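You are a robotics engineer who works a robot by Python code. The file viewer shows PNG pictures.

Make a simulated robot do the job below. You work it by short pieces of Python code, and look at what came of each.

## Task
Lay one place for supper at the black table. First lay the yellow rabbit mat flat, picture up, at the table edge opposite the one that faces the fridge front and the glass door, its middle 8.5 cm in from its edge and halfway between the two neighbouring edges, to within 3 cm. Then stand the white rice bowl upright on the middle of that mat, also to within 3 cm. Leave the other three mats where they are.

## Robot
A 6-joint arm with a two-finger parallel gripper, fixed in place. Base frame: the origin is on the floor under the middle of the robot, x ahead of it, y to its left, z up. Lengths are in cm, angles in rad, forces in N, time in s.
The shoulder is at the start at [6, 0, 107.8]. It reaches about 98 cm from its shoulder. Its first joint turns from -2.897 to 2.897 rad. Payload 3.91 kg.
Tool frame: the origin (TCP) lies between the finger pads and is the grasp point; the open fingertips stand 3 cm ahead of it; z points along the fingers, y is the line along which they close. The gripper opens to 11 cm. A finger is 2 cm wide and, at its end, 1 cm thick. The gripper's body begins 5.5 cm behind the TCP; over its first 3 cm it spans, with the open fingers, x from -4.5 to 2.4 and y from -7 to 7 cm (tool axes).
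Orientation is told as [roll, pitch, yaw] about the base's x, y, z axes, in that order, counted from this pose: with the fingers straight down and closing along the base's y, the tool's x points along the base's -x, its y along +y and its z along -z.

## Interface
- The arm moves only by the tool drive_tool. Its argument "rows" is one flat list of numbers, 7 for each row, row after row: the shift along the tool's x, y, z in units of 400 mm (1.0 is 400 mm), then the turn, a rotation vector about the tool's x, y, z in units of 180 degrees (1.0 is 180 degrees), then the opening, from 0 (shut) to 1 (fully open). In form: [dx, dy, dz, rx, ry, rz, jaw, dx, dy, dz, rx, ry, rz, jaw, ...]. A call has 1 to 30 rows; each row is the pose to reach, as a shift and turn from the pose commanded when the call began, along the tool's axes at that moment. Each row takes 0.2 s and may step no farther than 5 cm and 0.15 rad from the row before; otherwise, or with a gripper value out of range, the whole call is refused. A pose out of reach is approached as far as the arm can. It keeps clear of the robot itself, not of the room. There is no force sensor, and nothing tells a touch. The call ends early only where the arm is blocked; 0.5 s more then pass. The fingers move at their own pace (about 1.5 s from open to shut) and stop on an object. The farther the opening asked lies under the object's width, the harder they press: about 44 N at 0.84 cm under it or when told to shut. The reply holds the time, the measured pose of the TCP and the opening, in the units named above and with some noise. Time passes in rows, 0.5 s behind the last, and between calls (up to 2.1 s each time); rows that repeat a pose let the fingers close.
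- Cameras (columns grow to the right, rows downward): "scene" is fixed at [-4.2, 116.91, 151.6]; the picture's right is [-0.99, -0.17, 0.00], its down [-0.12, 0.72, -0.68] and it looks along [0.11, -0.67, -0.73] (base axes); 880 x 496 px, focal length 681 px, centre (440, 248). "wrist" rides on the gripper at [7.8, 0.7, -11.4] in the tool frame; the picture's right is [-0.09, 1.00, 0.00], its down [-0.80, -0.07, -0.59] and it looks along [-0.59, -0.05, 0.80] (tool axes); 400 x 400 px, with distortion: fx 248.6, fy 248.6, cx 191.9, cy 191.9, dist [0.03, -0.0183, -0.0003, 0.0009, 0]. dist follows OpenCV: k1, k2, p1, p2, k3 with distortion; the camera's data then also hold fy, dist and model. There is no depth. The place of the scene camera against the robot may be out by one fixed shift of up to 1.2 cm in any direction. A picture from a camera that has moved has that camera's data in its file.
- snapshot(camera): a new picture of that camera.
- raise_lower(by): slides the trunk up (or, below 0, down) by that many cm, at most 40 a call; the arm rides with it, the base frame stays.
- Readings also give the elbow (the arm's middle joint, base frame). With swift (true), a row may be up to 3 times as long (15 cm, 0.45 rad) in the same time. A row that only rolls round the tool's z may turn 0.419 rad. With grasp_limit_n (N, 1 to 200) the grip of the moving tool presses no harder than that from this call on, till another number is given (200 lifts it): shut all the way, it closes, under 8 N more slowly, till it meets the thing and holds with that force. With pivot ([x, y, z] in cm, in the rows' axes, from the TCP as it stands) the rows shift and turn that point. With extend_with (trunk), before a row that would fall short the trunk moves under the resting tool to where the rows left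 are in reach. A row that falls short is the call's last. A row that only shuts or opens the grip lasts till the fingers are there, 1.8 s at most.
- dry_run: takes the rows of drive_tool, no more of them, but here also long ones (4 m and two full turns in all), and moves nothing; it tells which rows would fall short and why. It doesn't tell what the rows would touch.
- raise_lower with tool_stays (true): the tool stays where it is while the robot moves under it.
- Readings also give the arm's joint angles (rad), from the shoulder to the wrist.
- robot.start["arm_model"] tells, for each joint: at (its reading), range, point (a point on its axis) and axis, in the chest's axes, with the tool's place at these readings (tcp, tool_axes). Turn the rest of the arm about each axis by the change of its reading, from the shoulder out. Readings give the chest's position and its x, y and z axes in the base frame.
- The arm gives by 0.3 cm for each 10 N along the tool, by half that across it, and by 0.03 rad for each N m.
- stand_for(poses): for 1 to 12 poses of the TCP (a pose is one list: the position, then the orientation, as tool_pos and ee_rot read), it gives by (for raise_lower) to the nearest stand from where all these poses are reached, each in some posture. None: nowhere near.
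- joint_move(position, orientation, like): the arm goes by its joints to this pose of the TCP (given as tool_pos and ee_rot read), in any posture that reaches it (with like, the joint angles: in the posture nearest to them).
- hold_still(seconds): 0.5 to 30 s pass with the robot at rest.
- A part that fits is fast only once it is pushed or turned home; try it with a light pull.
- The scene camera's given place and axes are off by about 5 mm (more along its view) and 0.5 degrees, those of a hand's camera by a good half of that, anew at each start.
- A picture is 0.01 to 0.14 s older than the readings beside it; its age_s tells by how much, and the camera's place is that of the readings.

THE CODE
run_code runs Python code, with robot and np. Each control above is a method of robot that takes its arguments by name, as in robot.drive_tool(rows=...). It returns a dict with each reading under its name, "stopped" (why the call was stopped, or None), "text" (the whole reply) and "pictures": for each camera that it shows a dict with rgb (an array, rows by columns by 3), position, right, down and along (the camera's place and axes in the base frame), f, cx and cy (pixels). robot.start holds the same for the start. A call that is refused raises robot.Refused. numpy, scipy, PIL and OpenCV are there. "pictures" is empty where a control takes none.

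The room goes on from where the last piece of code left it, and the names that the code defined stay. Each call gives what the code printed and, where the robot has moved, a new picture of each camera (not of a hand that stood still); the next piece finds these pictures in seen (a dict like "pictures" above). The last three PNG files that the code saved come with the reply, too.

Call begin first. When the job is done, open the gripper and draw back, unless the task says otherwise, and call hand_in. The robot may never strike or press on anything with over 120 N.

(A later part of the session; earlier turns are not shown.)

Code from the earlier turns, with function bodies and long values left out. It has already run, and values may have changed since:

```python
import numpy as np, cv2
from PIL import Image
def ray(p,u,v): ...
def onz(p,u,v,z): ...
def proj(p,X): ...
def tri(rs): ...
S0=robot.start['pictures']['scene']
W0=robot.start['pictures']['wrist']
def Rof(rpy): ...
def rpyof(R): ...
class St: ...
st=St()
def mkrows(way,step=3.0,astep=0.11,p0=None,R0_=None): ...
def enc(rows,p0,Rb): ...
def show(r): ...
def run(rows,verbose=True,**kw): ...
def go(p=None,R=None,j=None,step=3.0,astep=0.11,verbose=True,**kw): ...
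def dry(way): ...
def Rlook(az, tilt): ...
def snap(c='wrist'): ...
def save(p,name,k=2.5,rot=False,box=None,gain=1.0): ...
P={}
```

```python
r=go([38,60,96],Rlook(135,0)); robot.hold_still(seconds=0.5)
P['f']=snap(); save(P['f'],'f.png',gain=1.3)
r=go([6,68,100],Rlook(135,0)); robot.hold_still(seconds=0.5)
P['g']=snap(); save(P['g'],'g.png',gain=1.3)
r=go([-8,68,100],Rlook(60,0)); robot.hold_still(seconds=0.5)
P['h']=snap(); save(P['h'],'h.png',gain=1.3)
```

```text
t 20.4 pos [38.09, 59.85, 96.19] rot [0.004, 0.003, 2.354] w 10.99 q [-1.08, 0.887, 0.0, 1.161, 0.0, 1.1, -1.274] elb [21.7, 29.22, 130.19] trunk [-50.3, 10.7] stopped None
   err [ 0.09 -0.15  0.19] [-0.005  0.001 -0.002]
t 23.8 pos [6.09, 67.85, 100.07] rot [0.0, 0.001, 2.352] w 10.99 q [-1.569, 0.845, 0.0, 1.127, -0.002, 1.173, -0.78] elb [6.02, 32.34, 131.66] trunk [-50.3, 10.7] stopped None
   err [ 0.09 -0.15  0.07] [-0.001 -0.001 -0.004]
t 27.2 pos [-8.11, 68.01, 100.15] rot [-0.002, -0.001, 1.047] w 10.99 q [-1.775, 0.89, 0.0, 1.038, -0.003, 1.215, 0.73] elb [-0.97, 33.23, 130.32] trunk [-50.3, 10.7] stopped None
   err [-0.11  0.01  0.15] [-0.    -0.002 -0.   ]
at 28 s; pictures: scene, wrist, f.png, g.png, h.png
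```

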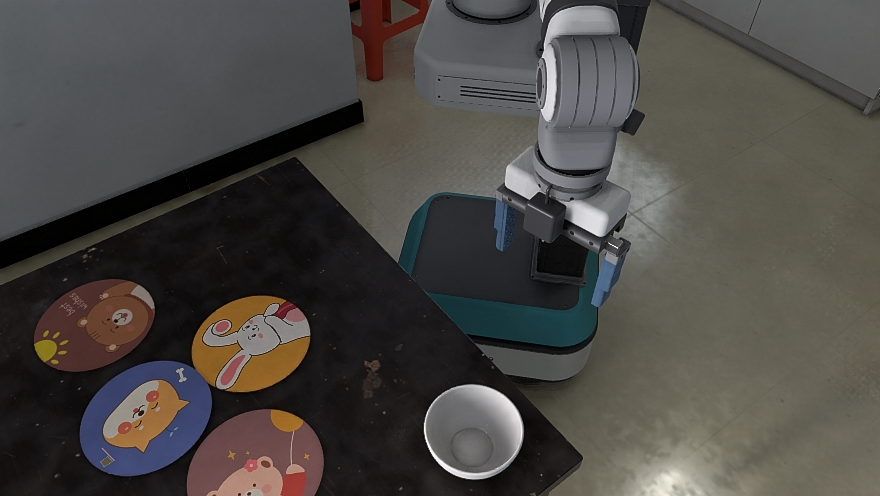

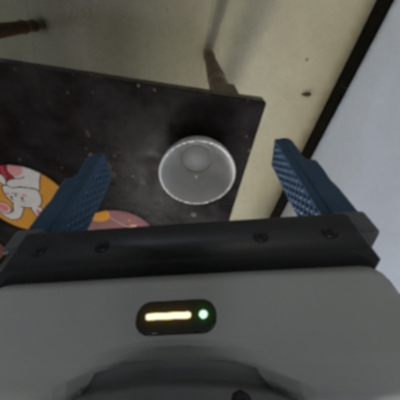

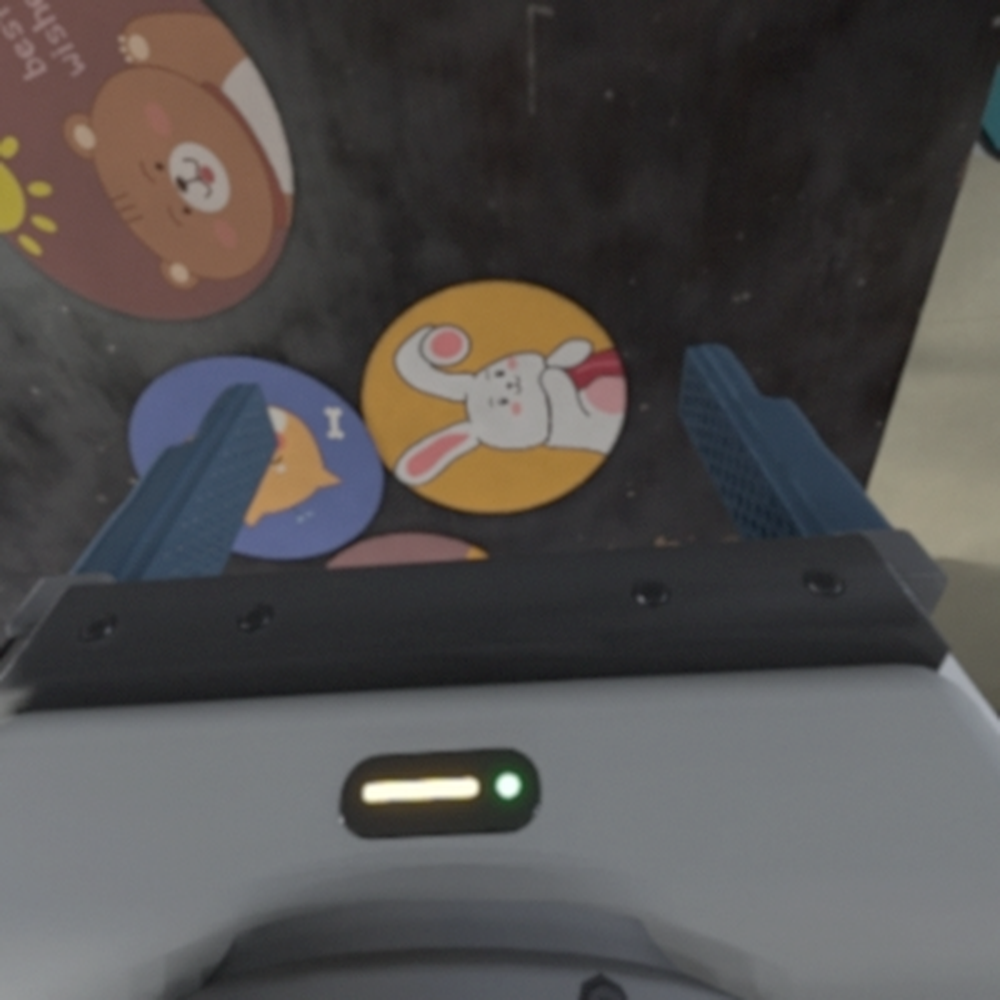

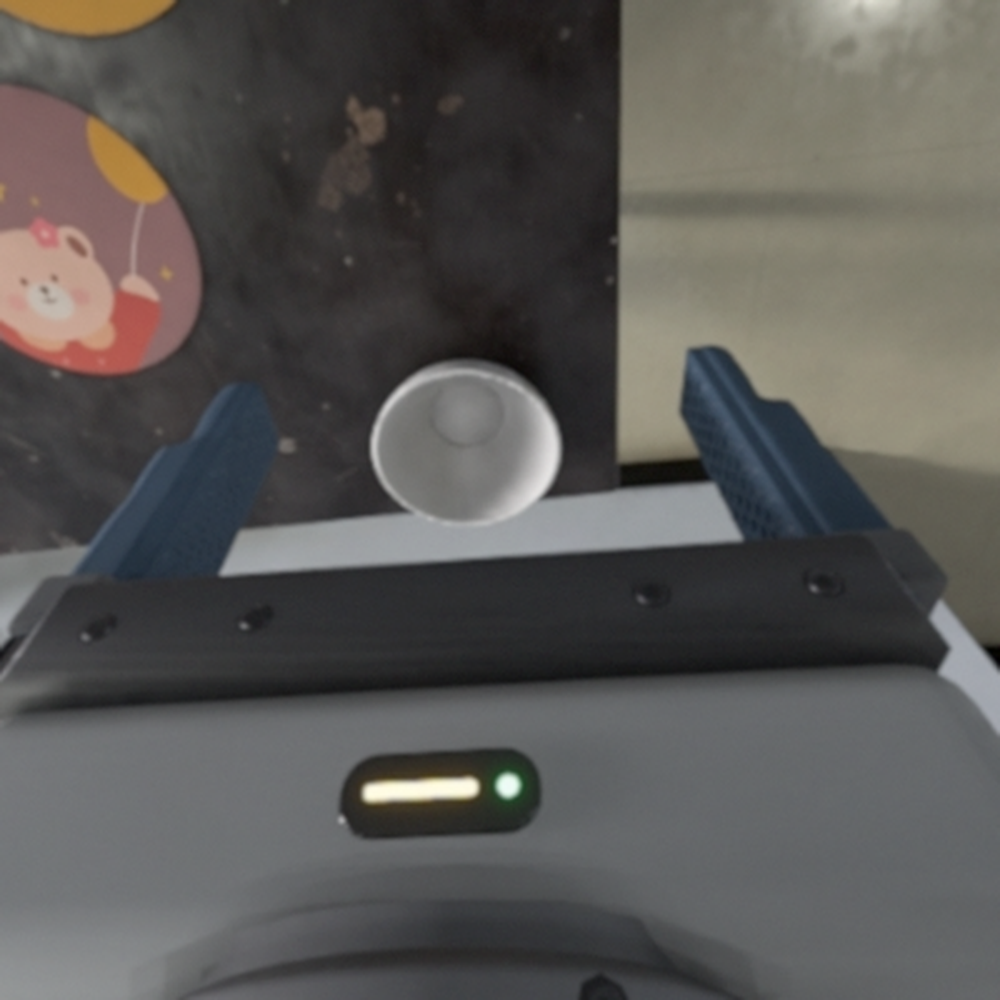

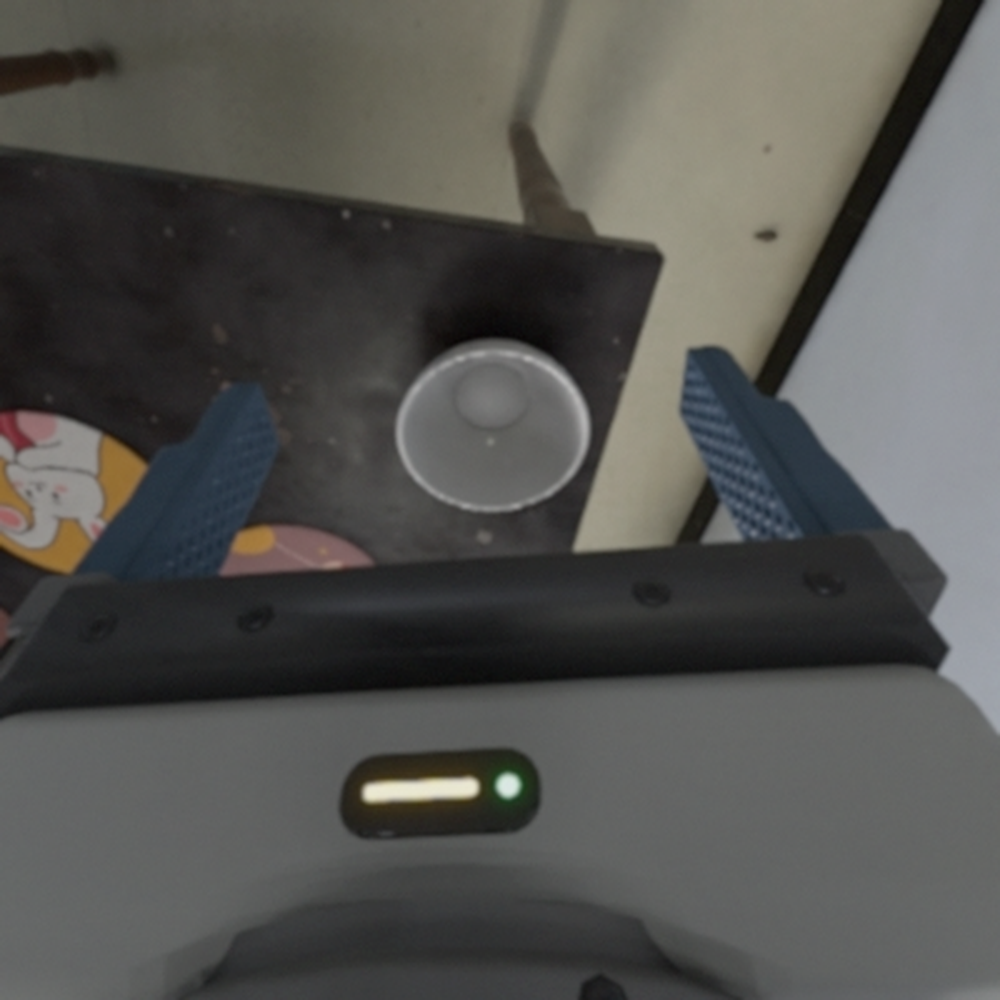

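```python
def rr(k,U,V,s=2.5): return ray(P[k],(U+.5)/s-.5,(V+.5)/s-.5)
P['S0']=S0;P['W0']=W0
def T(name,l):
    X,e=tri(l); print(name,np.round(X,2),np.round(e,2)); return X
T('B',[rr('g',619,490),rr('h',663,258),rr('W0',877,329)])
T('B+S',[rr('g',619,490),rr('h',663,258),rr('S0',1165,915,2)])
T('A',[rr('d',446,297),rr('S0',592,315,2)])
T('ear',[rr('e',489,457),rr('f',447,343),rr('a',548,345)])
T('ear+S',[rr('e',489,457),rr('f',447,343),rr('a',548,345),rr('S0',443,653,2)])
T('stain',[rr('e',820,195),rr('g',370,125),rr('a',999-203,999-805)])
T('speck',[rr('e',942,239),rr('g',348,261)])
T('speck2',[rr('h',346,214),rr('g',613,240)])
T('speck3',[rr('h',484,537),rr('g',287,445)])
T('bowlbottom',[rr('h',490,396),rr('g',467,414),rr('S0',944,894,2)])
def ortho(p,z,x0=-25,x1=65,y0=20,y1=105,res=10):
    xs=np.arange(x0,x1,1/res); ys=np.arange(y1,y0,-1/res)
    X,Y=np.meshgrid(xs,ys)
    pts=np.stack([X.ravel(),Y.ravel(),np.full(X.size,z)],1)
    d=pts-p['position']; c=np.stack([d@p['right'],d@p['down'],d@p['along']],1)
    x=c[:,0]/c[:,2]; y=c[:,1]/c[:,2]
    if 'dist' in p:
        k1,k2,p1,p2,k3=p['dist']; r2=x*x+y*y; f=1+k1*r2+k2*r2*r2
        bad=(r2>1.6)|(c[:,2]<=0)
        x,y=x*f+2*p1*x*y+p2*(r2+2*x*x),y*f+p1*(r2+2*y*y)+2*p2*x*y
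        x[bad]=-9
    u=(x*p['f']+p['cx']).reshape(X.shape).astype(np.float32); v=(y*p['f']+p['cy']).reshape(X.shape).astype(np.float32)
    return cv2.remap(p['rgb'],u,v,cv2.INTER_CUBIC)
```

```text
B [-14.9   76.92  74.19] [0.22 0.1  0.27]
B+S [-14.9   77.09  74.18] [0.14 0.12 0.09]
A [36.69 28.47 73.86] [0.11 0.11]
ear [35.04 65.83 75.23] [0.16 0.25 0.1 ]
ear+S [35.16 66.11 74.7 ] [0.23 0.34 0.14 0.23]
stain [12.74 69.31 72.58] [0.11 0.03 0.11]
speck [ 9.81 76.13 73.02] [0.02 0.02]
speck2 [-1.27 64.65 74.41] [0.24 0.24]
speck3 [ 6.27 89.   74.48] [0.21 0.21]
bowlbottom [-1.61 78.53 75.21] [0.29 0.27 0.06]
at 28 s; pictures: none, as the robot has not moved
```

```python
from scipy.optimize import least_squares
from scipy import ndimage as ndi
def fitcirc(xy):
    A=np.c_[2*xy,np.ones(len(xy))]; s=np.linalg.lstsq(A,(xy**2).sum(1),rcond=None)[0]
    c=s[:2]; r=np.sqrt(s[2]+c@c)
    o=least_squares(lambda q:np.linalg.norm(xy-q[:2],axis=1)-q[2],[*c,r],loss='cauchy',f_scale=0.1)
    return o.x,np.median(np.abs(o.fun))
def samp(p,pts):
    uv=proj(p,pts); g=p['rgb'].astype(float)
    return np.stack([ndi.map_coordinates(g[...,i],[uv[:,1],uv[:,0]],order=1,mode='nearest') for i in range(3)],1)
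def matedge(p,c,z,r0=7.5,w=2.0):
    out=[]
    for a in np.linspace(0,2*np.pi,120,endpoint=False):
        rs=np.arange(r0-w,r0+w,0.04); pts=np.c_[c[0]+rs*np.cos(a),c[1]+rs*np.sin(a),np.full(len(rs),z)]
        v=samp(p,pts); s_=ndi.gaussian_filter1d(v[:,0],2); g=np.gradient(s_); i=np.argmin(g)
        if g[i]<-2: out.append(pts[i,:2])
    return np.array(out)
for z in (73.5,74,74.5,75):
    print(z)
    for k in ('a','e','f','S0'):
        c=onz(P[k],*{'a':(242,126),'e':(225,162),'f':(198,158),'S0':(251,343)}[k],z)
        q,_=fitcirc(matedge(P[k],c,z)); q,e=fitcirc(matedge(P[k],q,z,q[2],0.6)); print('  ',k,np.round(q,2),round(e,3))
rim={'g':[(371,447),(562,443),(466,525),(400,498),(535,495),(400,388),(535,386)],'h':[(396,430),(591,425),(494,512),(420,483),(565,485),(425,372),(560,368)],'S0':[(848,860),(1047,860),(947,769),(880,793),(1018,795),(950,947),(880,925),(1015,925)]}
for z in (79,80,81,82):
    print(z)
    for k,l in rim.items():
        s_=2 if k=='S0' else 2.5
        xy=np.array([onz(P[k],(U+.5)/s_-.5,(V+.5)/s_-.5,z)[:2] for U,V in l]); q,e=fitcirc(xy); print('  ',k,np.round(q,2),round(e,3))
o=ortho(S0,74); Image.fromarray((255*(o/255.)**0.7).astype(np.uint8)).save('o.png')
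```

```text
73.5
   a [30.42 68.03  8.1 ] 0.037
   e [30.83 68.13  8.21] 0.036
   f [29.5  68.49  8.22] 0.009
   S0 [30.84 67.17  8.09] 0.036
74
   a [30.37 67.8   8.02] 0.033
   e [30.64 67.87  8.09] 0.035
   f [29.69 68.28  8.1 ] 0.006
   S0 [30.62 67.49  8.04] 0.033
74.5
   a [30.32 67.58  7.95] 0.035
   e [30.46 67.62  7.97] 0.037
   f [29.89 68.06  7.98] 0.004
   S0 [30.4  67.81  7.99] 0.033
75
   a [30.27 67.35  7.87] 0.035
   e [30.27 67.37  7.85] 0.035
   f [30.08 67.85  7.86] 0.005
   S0 [30.17 68.13  7.94] 0.034
79
   g [-1.96 79.04  5.94] 0.038
   h [-1.31 78.98  6.  ] 0.01
   S0 [-1.56 77.96  5.76] 0.073
80
   g [-1.57 78.52  5.76] 0.042
   h [-1.66 78.44  5.82] 0.01
   S0 [-1.59 78.5   5.68] 0.072
81
   g [-1.18 78.01  5.58] 0.047
   h [-2.   77.9   5.64] 0.009
   S0 [-1.63 79.03  5.6 ] 0.071
82
   g [-0.8  77.49  5.39] 0.054
   h [-2.35 77.37  5.45] 0.009
   S0 [-1.67 79.57  5.52] 0.07
at 28 s; pictures: o.png
```

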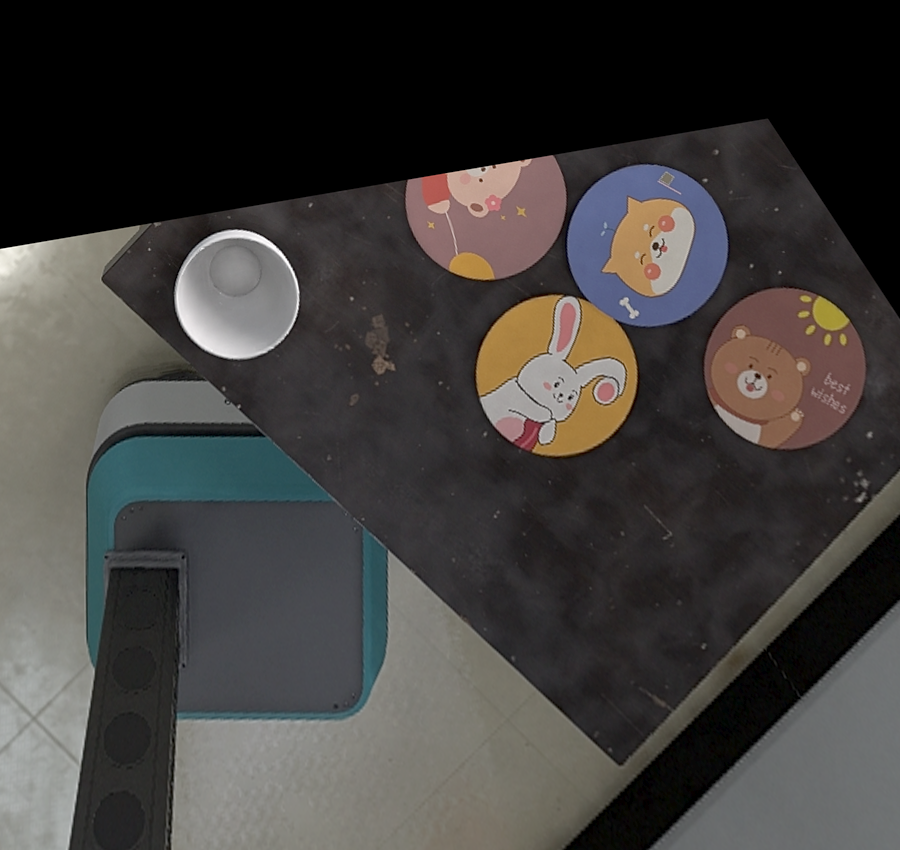

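```python
A=np.array([36.7,28.5]);B=np.array([-14.9,77.05]);e_=(B-A)/np.linalg.norm(B-A);n_=np.array([e_[1],-e_[0]])
G=(A+B)/2+8.5*n_; M0=np.array([30.3,67.8]); print(G,n_)
dv=(G-M0)/np.linalg.norm(G-M0); az=np.degrees(np.arctan2(-dv[1],-dv[0])); print(az)
c0=M0+1.5*dv
r=run(mkrows([([10,68,98],Rlook(45,0),0.6),([*c0,92],Rlook(az,0),0.6),([*c0,83],Rlook(az,0),0.6)],step=2.5))
r=go([*c0,80.0],step=1); r=robot.hold_still(seconds=0.5); show(r)
x=robot.snapshot(camera='wrist'); print(x['text'])
P['i']=x['pictures']['wrist']; save(P['i'],'i.png',gain=1.3)
```

```text
[16.72466431 58.9655804 ] [0.68525462 0.72830358]
33.054866117276994
t 32.1 pos [28.94, 66.93, 82.93] rot [-0.003, 0.001, 0.575] w 6.63 q [-1.241, 1.145, 0.0, 1.018, -0.002, 0.983, 0.665] elb [18.16, 36.16, 120.93] trunk [-50.3, 10.7] stopped None
   err [-0.1  -0.05 -0.07] [-0.003 -0.001 -0.002]
t 33.1 pos [29.07, 66.84, 79.98] rot [-0.001, 0.001, 0.575] w 6.63 q [-1.239, 1.192, 0.0, 1.005, -0.002, 0.948, 0.663] elb [18.54, 35.96, 119.24] trunk [-50.3, 10.7] stopped None
   err [ 0.03 -0.14 -0.02] [-0.001  0.    -0.002]
t 33.6 pos [29.01, 66.78, 80.04] rot [-0.001, 0.001, 0.575] w 6.63 q [-1.239, 1.192, 0.0, 1.005, -0.002, 0.948, 0.663] elb [18.48, 36.22, 119.08] trunk [-50.3, 10.7] stopped None
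taken
at 34 s; pictures: scene, wrist, i.png
```

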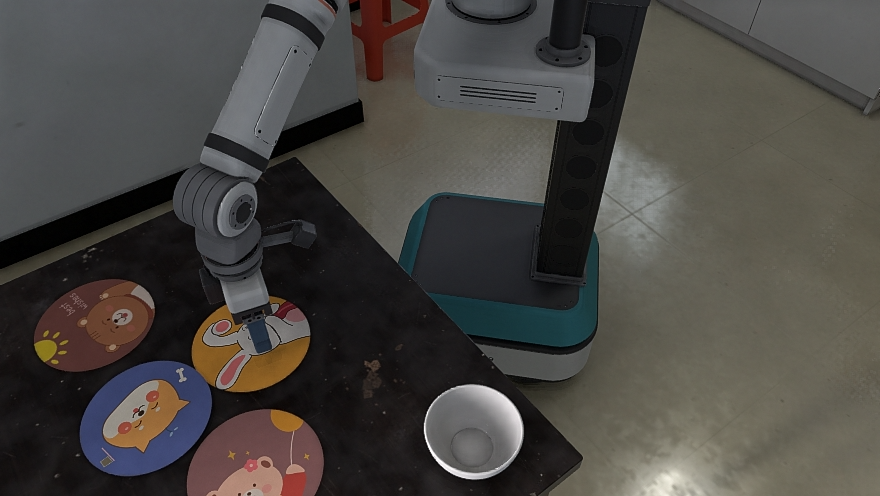

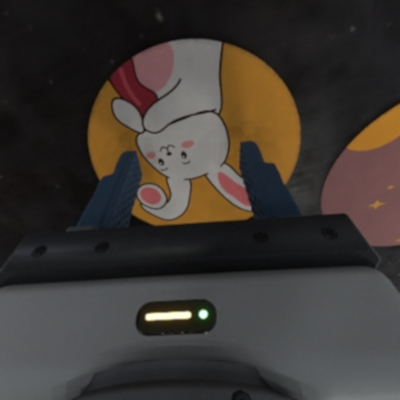

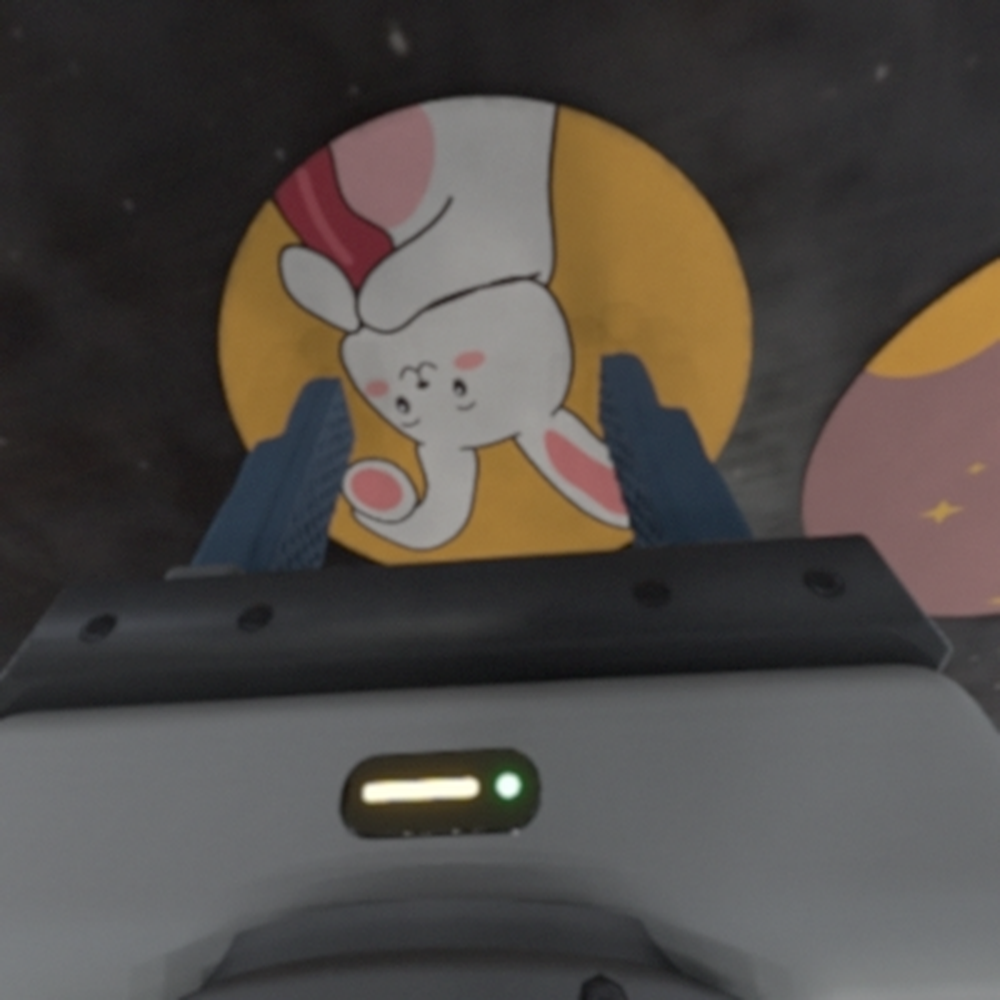

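```python
for z in (74,74.3,74.6,74.9):
    q,_=fitcirc(matedge(P['i'],M0,z,8,1)); print(z,np.round(q,2))
def zavg(n=3):
    zs=[robot.hold_still(seconds=0.5)['tool_pos'] for _ in range(n)]
    return np.mean(zs,0)
go([*c0,78.6],step=0.5,verbose=False)
log=[]
for z in np.arange(78.4,76.75,-0.15):
    r=go([*c0,z],verbose=False); m=zavg(3); log.append(m[2]-z)
    print(round(z,2),np.round(m,2),round(m[2]-z,2),r['ee_rot'])
    if len(log)>2 and m[2]-z-np.mean(log[:2])>0.14: break
```

```text
74 [30.66 67.73  8.14]
74.3 [30.51 67.66  8.  ]
74.6 [30.37 67.58  7.86]
74.9 [30.23 67.51  7.73]
78.4 [28.98 66.92 78.48] 0.08 [-0.001, 0.001, 0.575]
78.25 [29.14 66.83 78.42] 0.17 [-0.003, 0.001, 0.575]
78.1 [29.07 66.81 78.18] 0.08 [-0.001, 0.001, 0.575]
77.95 [29.05 66.94 77.91] -0.04 [-0.001, 0.001, 0.575]
77.8 [29.01 66.84 77.79] -0.01 [-0.001, 0.001, 0.575]
77.65 [29.17 66.92 77.8 ] 0.15 [-0.001, 0.001, 0.575]
77.5 [29.15 66.92 77.79] 0.29 [0.0, 0.0, 0.576]
at 48 s; pictures: scene, wrist
```

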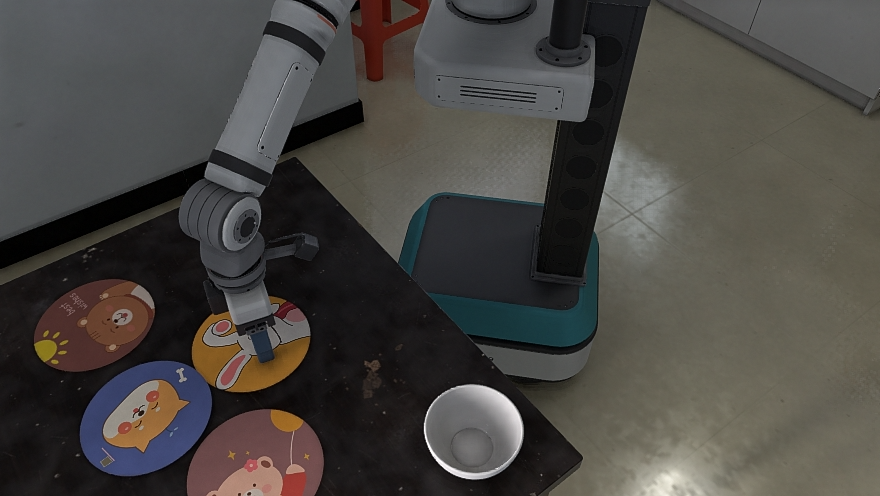

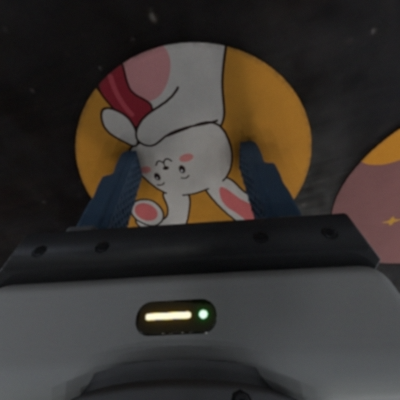

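```python
P['j']=snap()
r=go([*(c0+2*dv),77.55],step=0.4); m=zavg(2); print(m)
P['k']=snap()
for k in 'jk':
    q,_=fitcirc(matedge(P[k],M0+(dv if k=='k' else 0),74.5,8,1.8)); print(k,np.round(q,2))
a=np.hstack([P['j']['rgb'],P['k']['rgb']]); Image.fromarray(a).resize((1600,800),Image.LANCZOS).save('jk.png')
```

```text
t 49.7 pos [27.57, 65.87, 77.85] rot [0.0, -0.002, 0.576] w 6.63 q [-1.255, 1.19, 0.0, 1.08, -0.002, 0.871, 0.681] elb [17.91, 36.45, 119.09] trunk [-50.3, 10.7] stopped None
   err [ 0.2  -0.02  0.3 ] [ 0.001 -0.002 -0.001]
[27.59 65.73 77.87]
j [30.15 67.6   7.9 ]
k [29.09 66.79  7.93]
at 51 s; pictures: scene, wrist, jk.png
```

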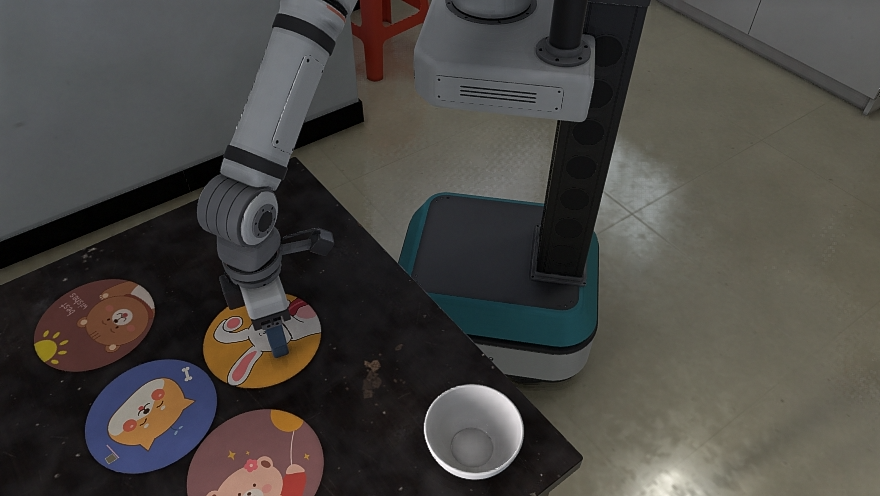

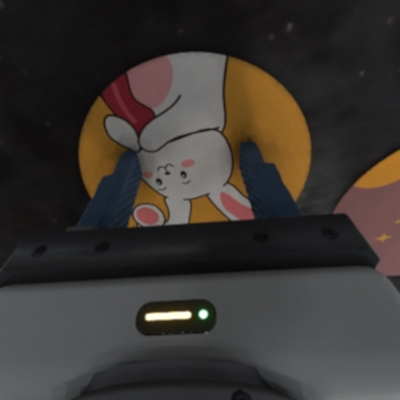

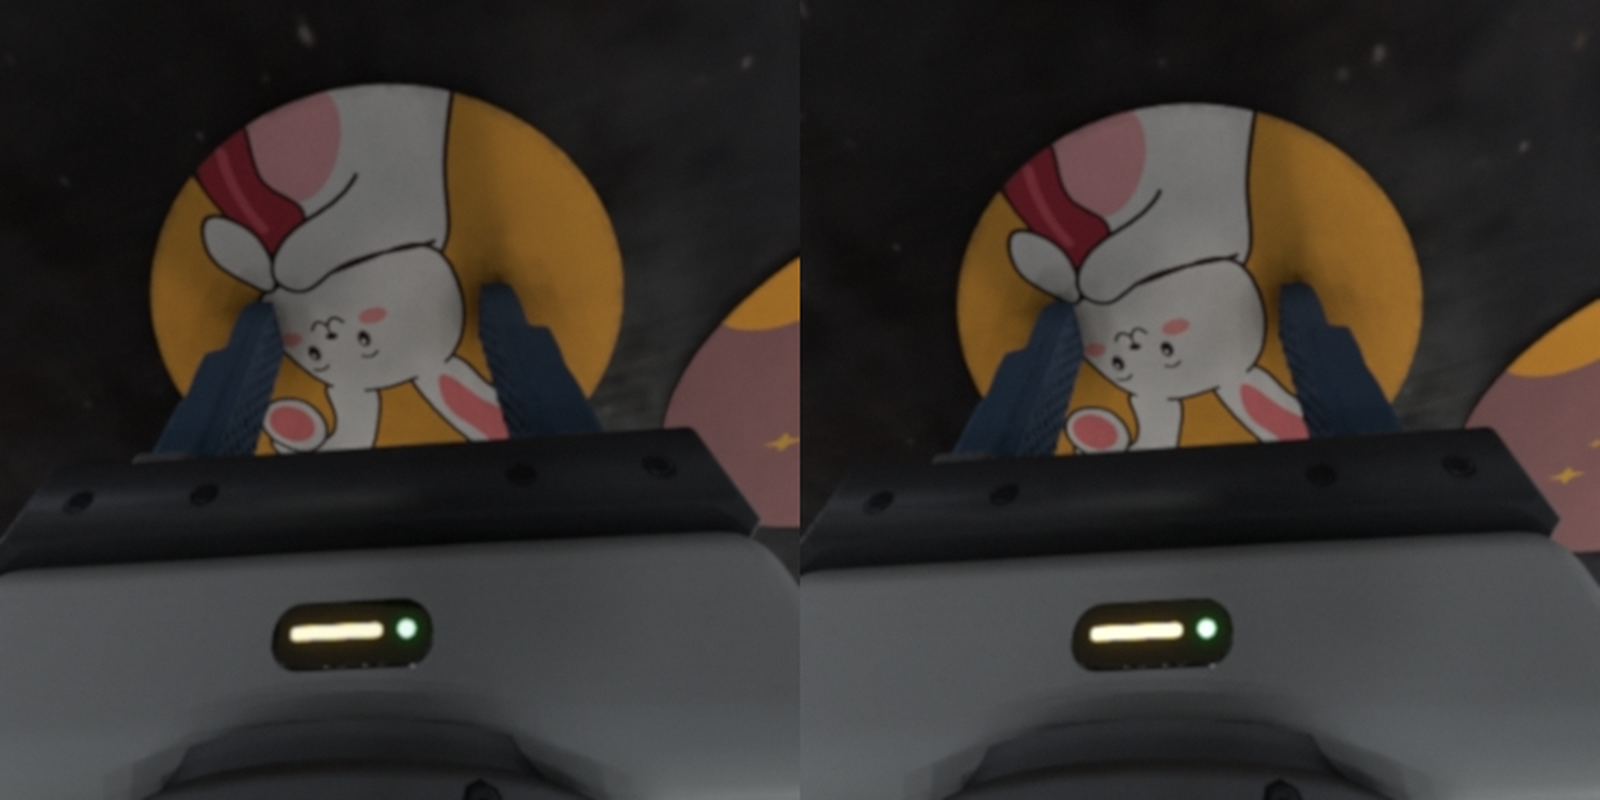

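```python
S1=snap('scene'); P['S1']=S1
def blue(p,c=(39.7,80.5),z=74.4):
    out=[]
    for a in np.linspace(0,2*np.pi,120,endpoint=False):
        rs=np.arange(6.3,10,0.04); pts=np.c_[c[0]+rs*np.cos(a),c[1]+rs*np.sin(a),np.full(len(rs),z)]
        v=samp(p,pts); s_=ndi.gaussian_filter1d(v[:,2],2); g=np.gradient(s_); i=np.argmin(g)
        if g[i]<-1.5: out.append(pts[i,:2])
    return fitcirc(np.array(out))[0]
print(blue(S0),blue(S1))
for p in (S0,S1): print(fitcirc(matedge(p,M0+0.7*dv,74.4,8,1.6)))
a=np.hstack([ortho(p,74.4,18,50,57,90,25) for p in (S0,S1)]); Image.fromarray((255*(a/255.)**0.7).astype(np.uint8)).save('cmp.png')
```

```text
[39.47398298 80.67883871  8.02061828] [38.95271361 80.32841205  8.00328574]
(array([30.43415703, 67.74880178,  7.99887987]), np.float64(0.025068236857651804))
(array([29.1331343 , 66.93398259,  8.00570372]), np.float64(0.02079638361321301))
at 51 s; pictures: cmp.png
```

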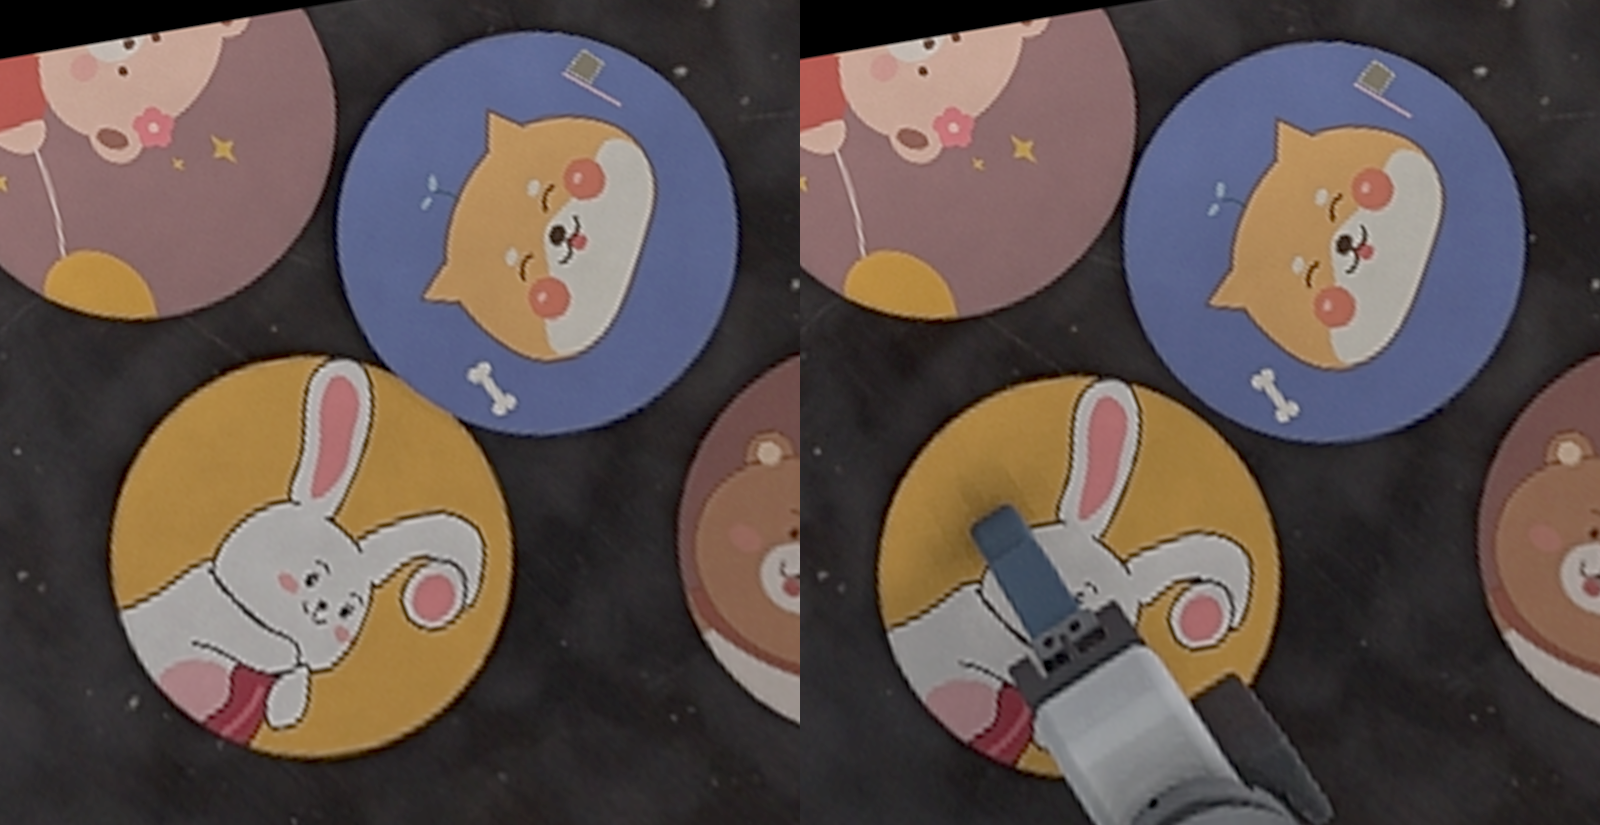

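```python
def matS(c):
    p=snap('scene'); q,e=fitcirc(matedge(p,c,74.4,8,1.6)); q,e=fitcirc(matedge(p,q,74.4,8,0.5)); return q,p
def matW(c):
    p=snap(); q,e=fitcirc(matedge(p,c,74.5,8,1.6)); q,e=fitcirc(matedge(p,q,74.5,8,0.5)); return q,p
Mc=np.array([29.1,66.85])
for s_ in (2,3):
    r=go([*(st.p[:2]+s_*dv),77.55],step=0.4)
    q,p=matS(Mc+0.85*s_*dv); qw,_=matW(q[:2]); Mc=q[:2]; print('mat',np.round(q,2),np.round(qw,2),'blue',np.round(blue(p),2))
```

```text
t 52.0 pos [25.79, 64.57, 77.78] rot [-0.001, -0.001, 0.578] w 6.63 q [-1.274, 1.148, 0.0, 1.175, -0.002, 0.817, 0.7] elb [17.23, 36.5, 120.87] trunk [-50.3, 10.7] stopped None
   err [ 0.1  -0.23  0.23] [-0.    -0.001  0.001]
mat [27.96 66.15  8.  ] [27.8  66.07  7.89] blue [38.95 80.33  8.01]
t 54.0 pos [23.11, 63.2, 77.8] rot [-0.001, -0.004, 0.574] w 6.63 q [-1.306, 1.098, 0.0, 1.29, -0.002, 0.752, 0.733] elb [15.8, 36.02, 122.84] trunk [-50.3, 10.7] stopped None
   err [-0.07  0.04  0.25] [ 0.001 -0.004 -0.003]
mat [25.91 64.99  8.  ] [25.71 64.95  7.93] blue [38.96 80.33  8.  ]
at 54 s; pictures: scene, wrist
```

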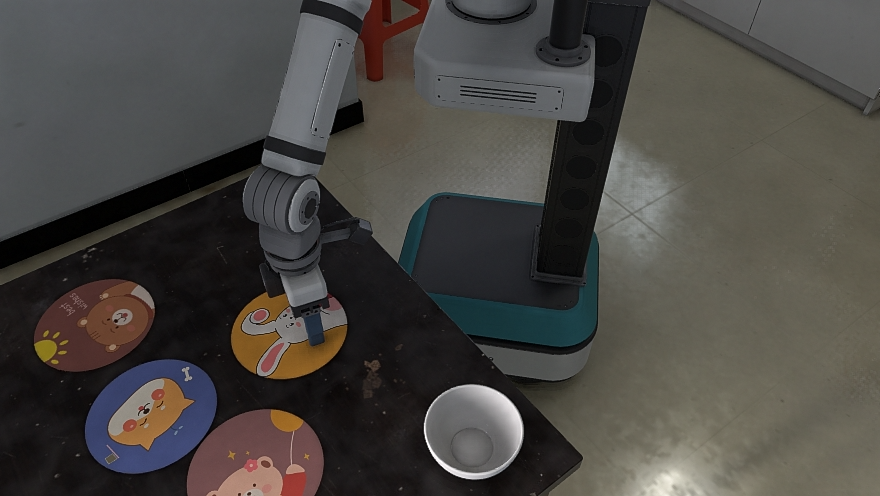

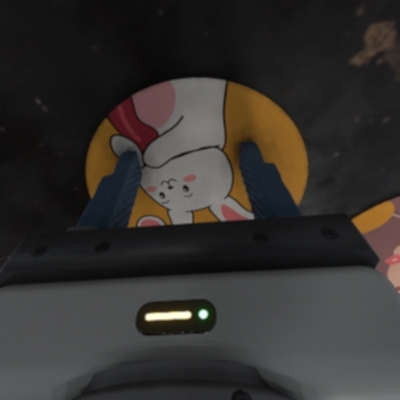

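```python
Mc=np.array([25.8,64.97])
go([*st.p[:2],79.0],step=0.7,verbose=False)
dv=(G-Mc)/np.linalg.norm(G-Mc); print(dv,np.linalg.norm(G-Mc))
c1=Mc-1.0*dv
go([*c1,79.0],step=1.5,verbose=False); go([*c1,78.0],step=0.5,verbose=False); go([*c1,77.52],step=0.16)
for s_ in (4,4):
    r=go([*(st.p[:2]+s_*dv),77.52],step=0.4)
    q,p=matS(Mc+0.8*s_*dv); qw,_=matW(q[:2]); Mc=(q[:2]+qw[:2])/2; print('mat',np.round(q,2),np.round(qw,2),'left',np.round(G-Mc,2))
```

```text
[-0.83398791 -0.55178271] 10.881855201831428
t 57.5 pos [26.56, 65.49, 77.7] rot [-0.001, 0.002, 0.576] w 6.62 q [-1.265, 1.175, 0.0, 1.115, 0.0, 0.853, 0.689] elb [17.58, 36.51, 119.78] trunk [-50.3, 10.7] stopped None
   err [-0.07 -0.03  0.18] [-0.002  0.001 -0.001]
t 59.9 pos [23.39, 63.3, 77.75] rot [-0.001, -0.001, 0.574] w 6.63 q [-1.304, 1.103, 0.0, 1.279, -0.002, 0.759, 0.731] elb [15.95, 35.71, 122.6] trunk [-50.3, 10.7] stopped None
   err [ 0.09 -0.01  0.23] [-0.    -0.001 -0.003]
mat [23.27 63.35  7.99] [23.18 63.26  7.94] left [-6.5  -4.34]
t 62.2 pos [20.07, 61.12, 77.81] rot [0.0, -0.001, 0.576] w 6.63 q [-1.344, 1.044, 0.0, 1.415, -0.002, 0.681, 0.77] elb [14.12, 35.41, 124.69] trunk [-50.3, 10.7] stopped None
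   err [0.11 0.01 0.29] [ 0.001 -0.001 -0.001]
mat [20.26 61.37  7.99] [20.27 61.33  7.96] left [-3.54 -2.39]
at 62 s; pictures: scene, wrist
```

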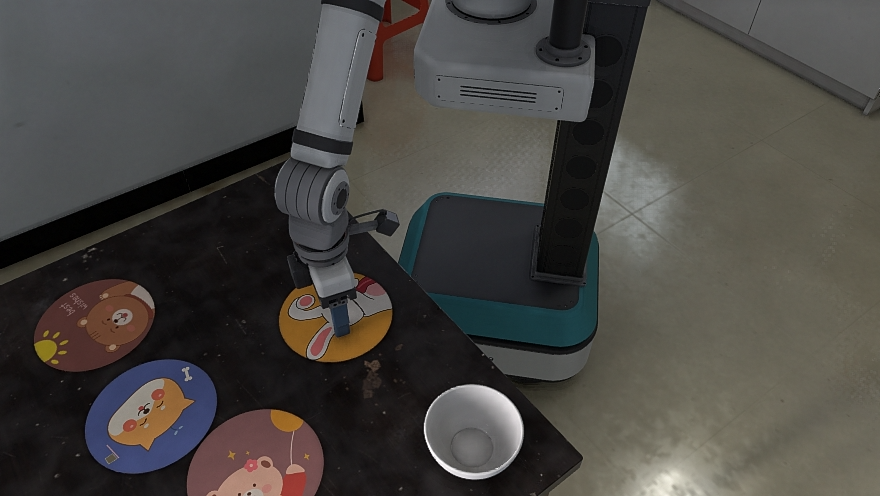

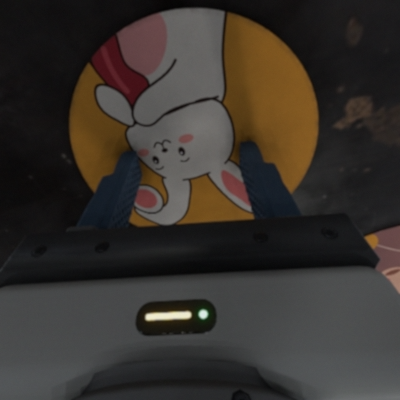

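```python
for it in range(3):
    d=G-Mc
    if np.linalg.norm(d)<0.25: break
    r=go([*(st.p[:2]+d*1.05),77.52],step=0.4)
    q,p=matS(Mc+0.9*d); Mc=q[:2]; print('mat',np.round(q,2),'left',np.round(G-Mc,2))
go([*st.p[:2],79],step=0.5,verbose=False)
r=go([*st.p[:2],90],j=1.0,step=2)
r=go([18,52,97],Rlook(120,0)); robot.hold_still(seconds=0.5)
P['l']=snap(); save(P['l'],'l.png',gain=1.3)
P['S2']=snap('scene')
o=ortho(P['S2'],74.2); Image.fromarray((255*(o/255.)**0.7).astype(np.uint8)).save('o.png')
```

```text
t 65.0 pos [16.38, 58.54, 77.74] rot [0.001, -0.002, 0.575] w 6.63 q [-1.396, 0.988, 0.0, 1.555, -0.002, 0.599, 0.824] elb [12.36, 35.01, 126.61] trunk [-50.3, 10.7] stopped None
   err [ 0.13 -0.06  0.22] [ 0.002 -0.001 -0.002]
mat [16.75 59.08  7.99] left [-0.03 -0.11]
t 67.6 pos [16.2, 58.54, 90.09] rot [-0.003, 0.0, 0.576] w 11.01 q [-1.396, 0.768, 0.0, 1.587, 0.0, 0.789, 0.822] elb [11.26, 30.03, 133.7] trunk [-50.3, 10.7] stopped None
   err [-0.05 -0.06  0.09] [-0.003 -0.002 -0.001]
t 70.8 pos [18.01, 51.91, 96.95] rot [-0.001, -0.005, 2.097] w 11.01 q [-1.344, 0.539, 0.0, 1.791, 0.002, 0.81, -0.756] elb [11.36, 23.13, 140.25] trunk [-50.3, 10.7] stopped None
   err [ 0.01 -0.09 -0.05] [0.005 0.002 0.003]
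at 71 s; pictures: scene, wrist, l.png, o.png
```

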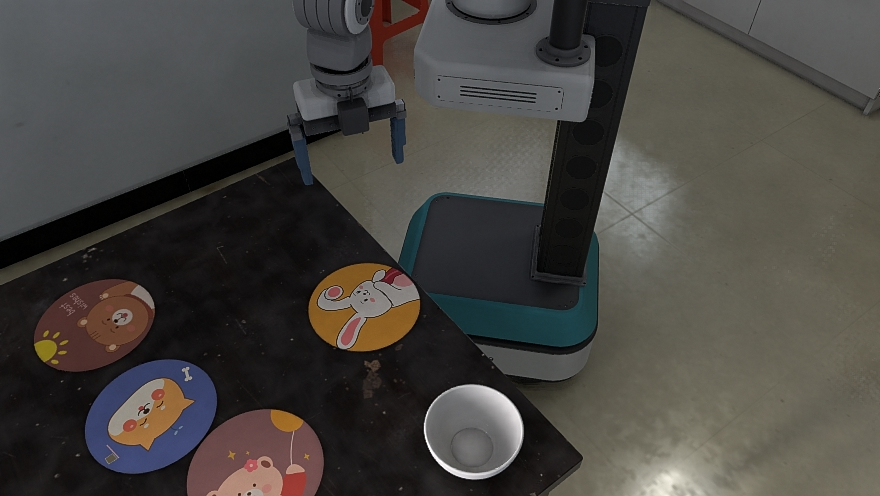

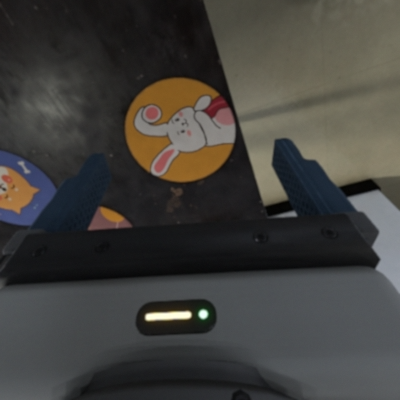

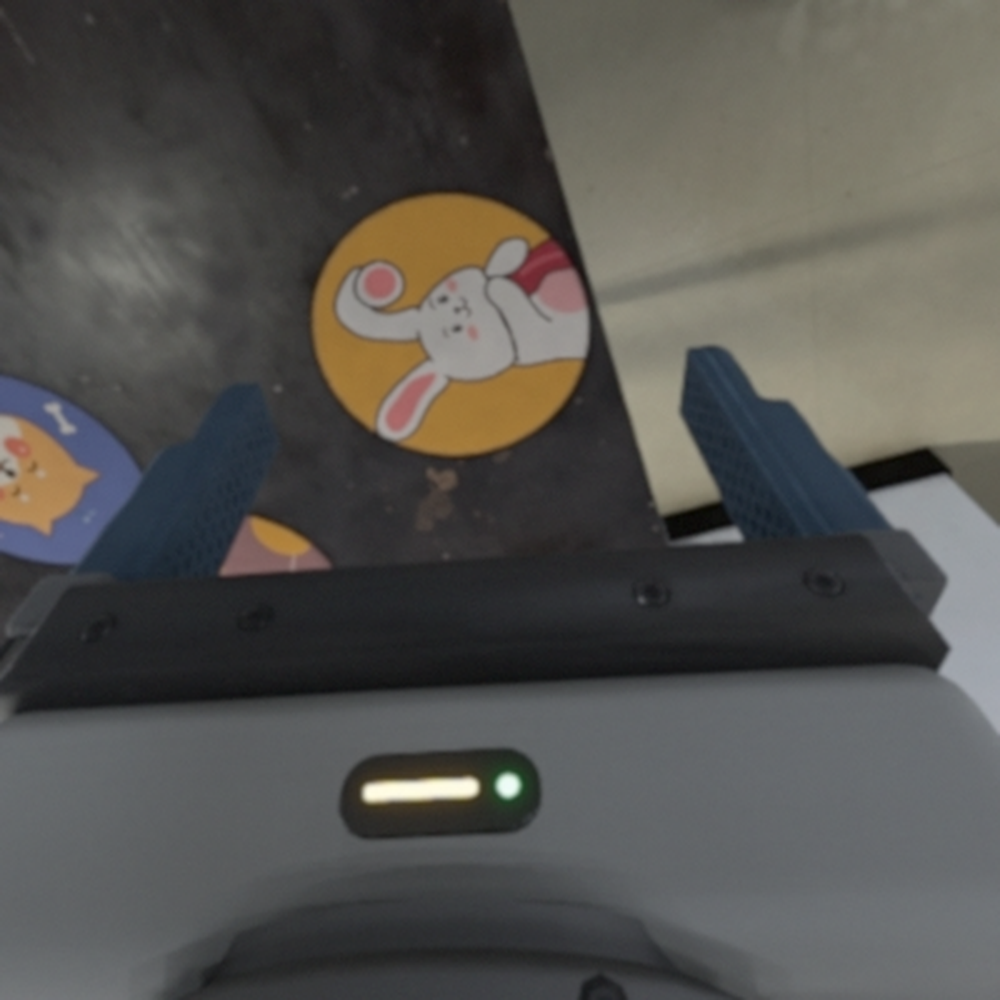

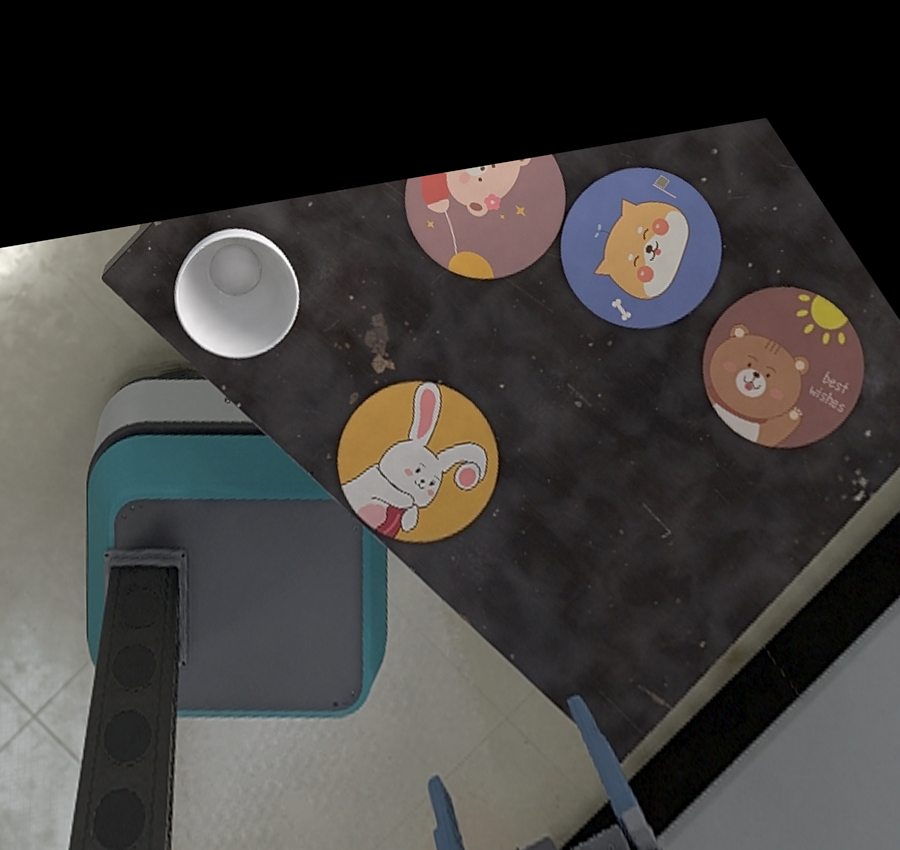

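```python
way=[([12,65,92],Rlook(135,20),1),([9,68,84],Rlook(135,40),1)]
d=dry(way)
if 'every row' in d['text']:
    run(mkrows(way,step=2)); robot.hold_still(seconds=0.5)
    P['m']=snap(); save(P['m'],'m.png',rot=True,k=4,box=(70,20,330,240),gain=1.2)
```

```text
every row is in reach
t 74.3 pos [8.92, 67.87, 84.14] rot [-0.002, -0.696, 2.357] w 11.01 q [-1.365, 0.965, 0.0, 1.548, 1.267, 0.595, -2.073] elb [13.11, 34.16, 127.35] trunk [-50.3, 10.7] stopped None
   err [-0.08 -0.13  0.14] [-0.    -0.003 -0.   ]
at 75 s; pictures: scene, wrist, m.png
```

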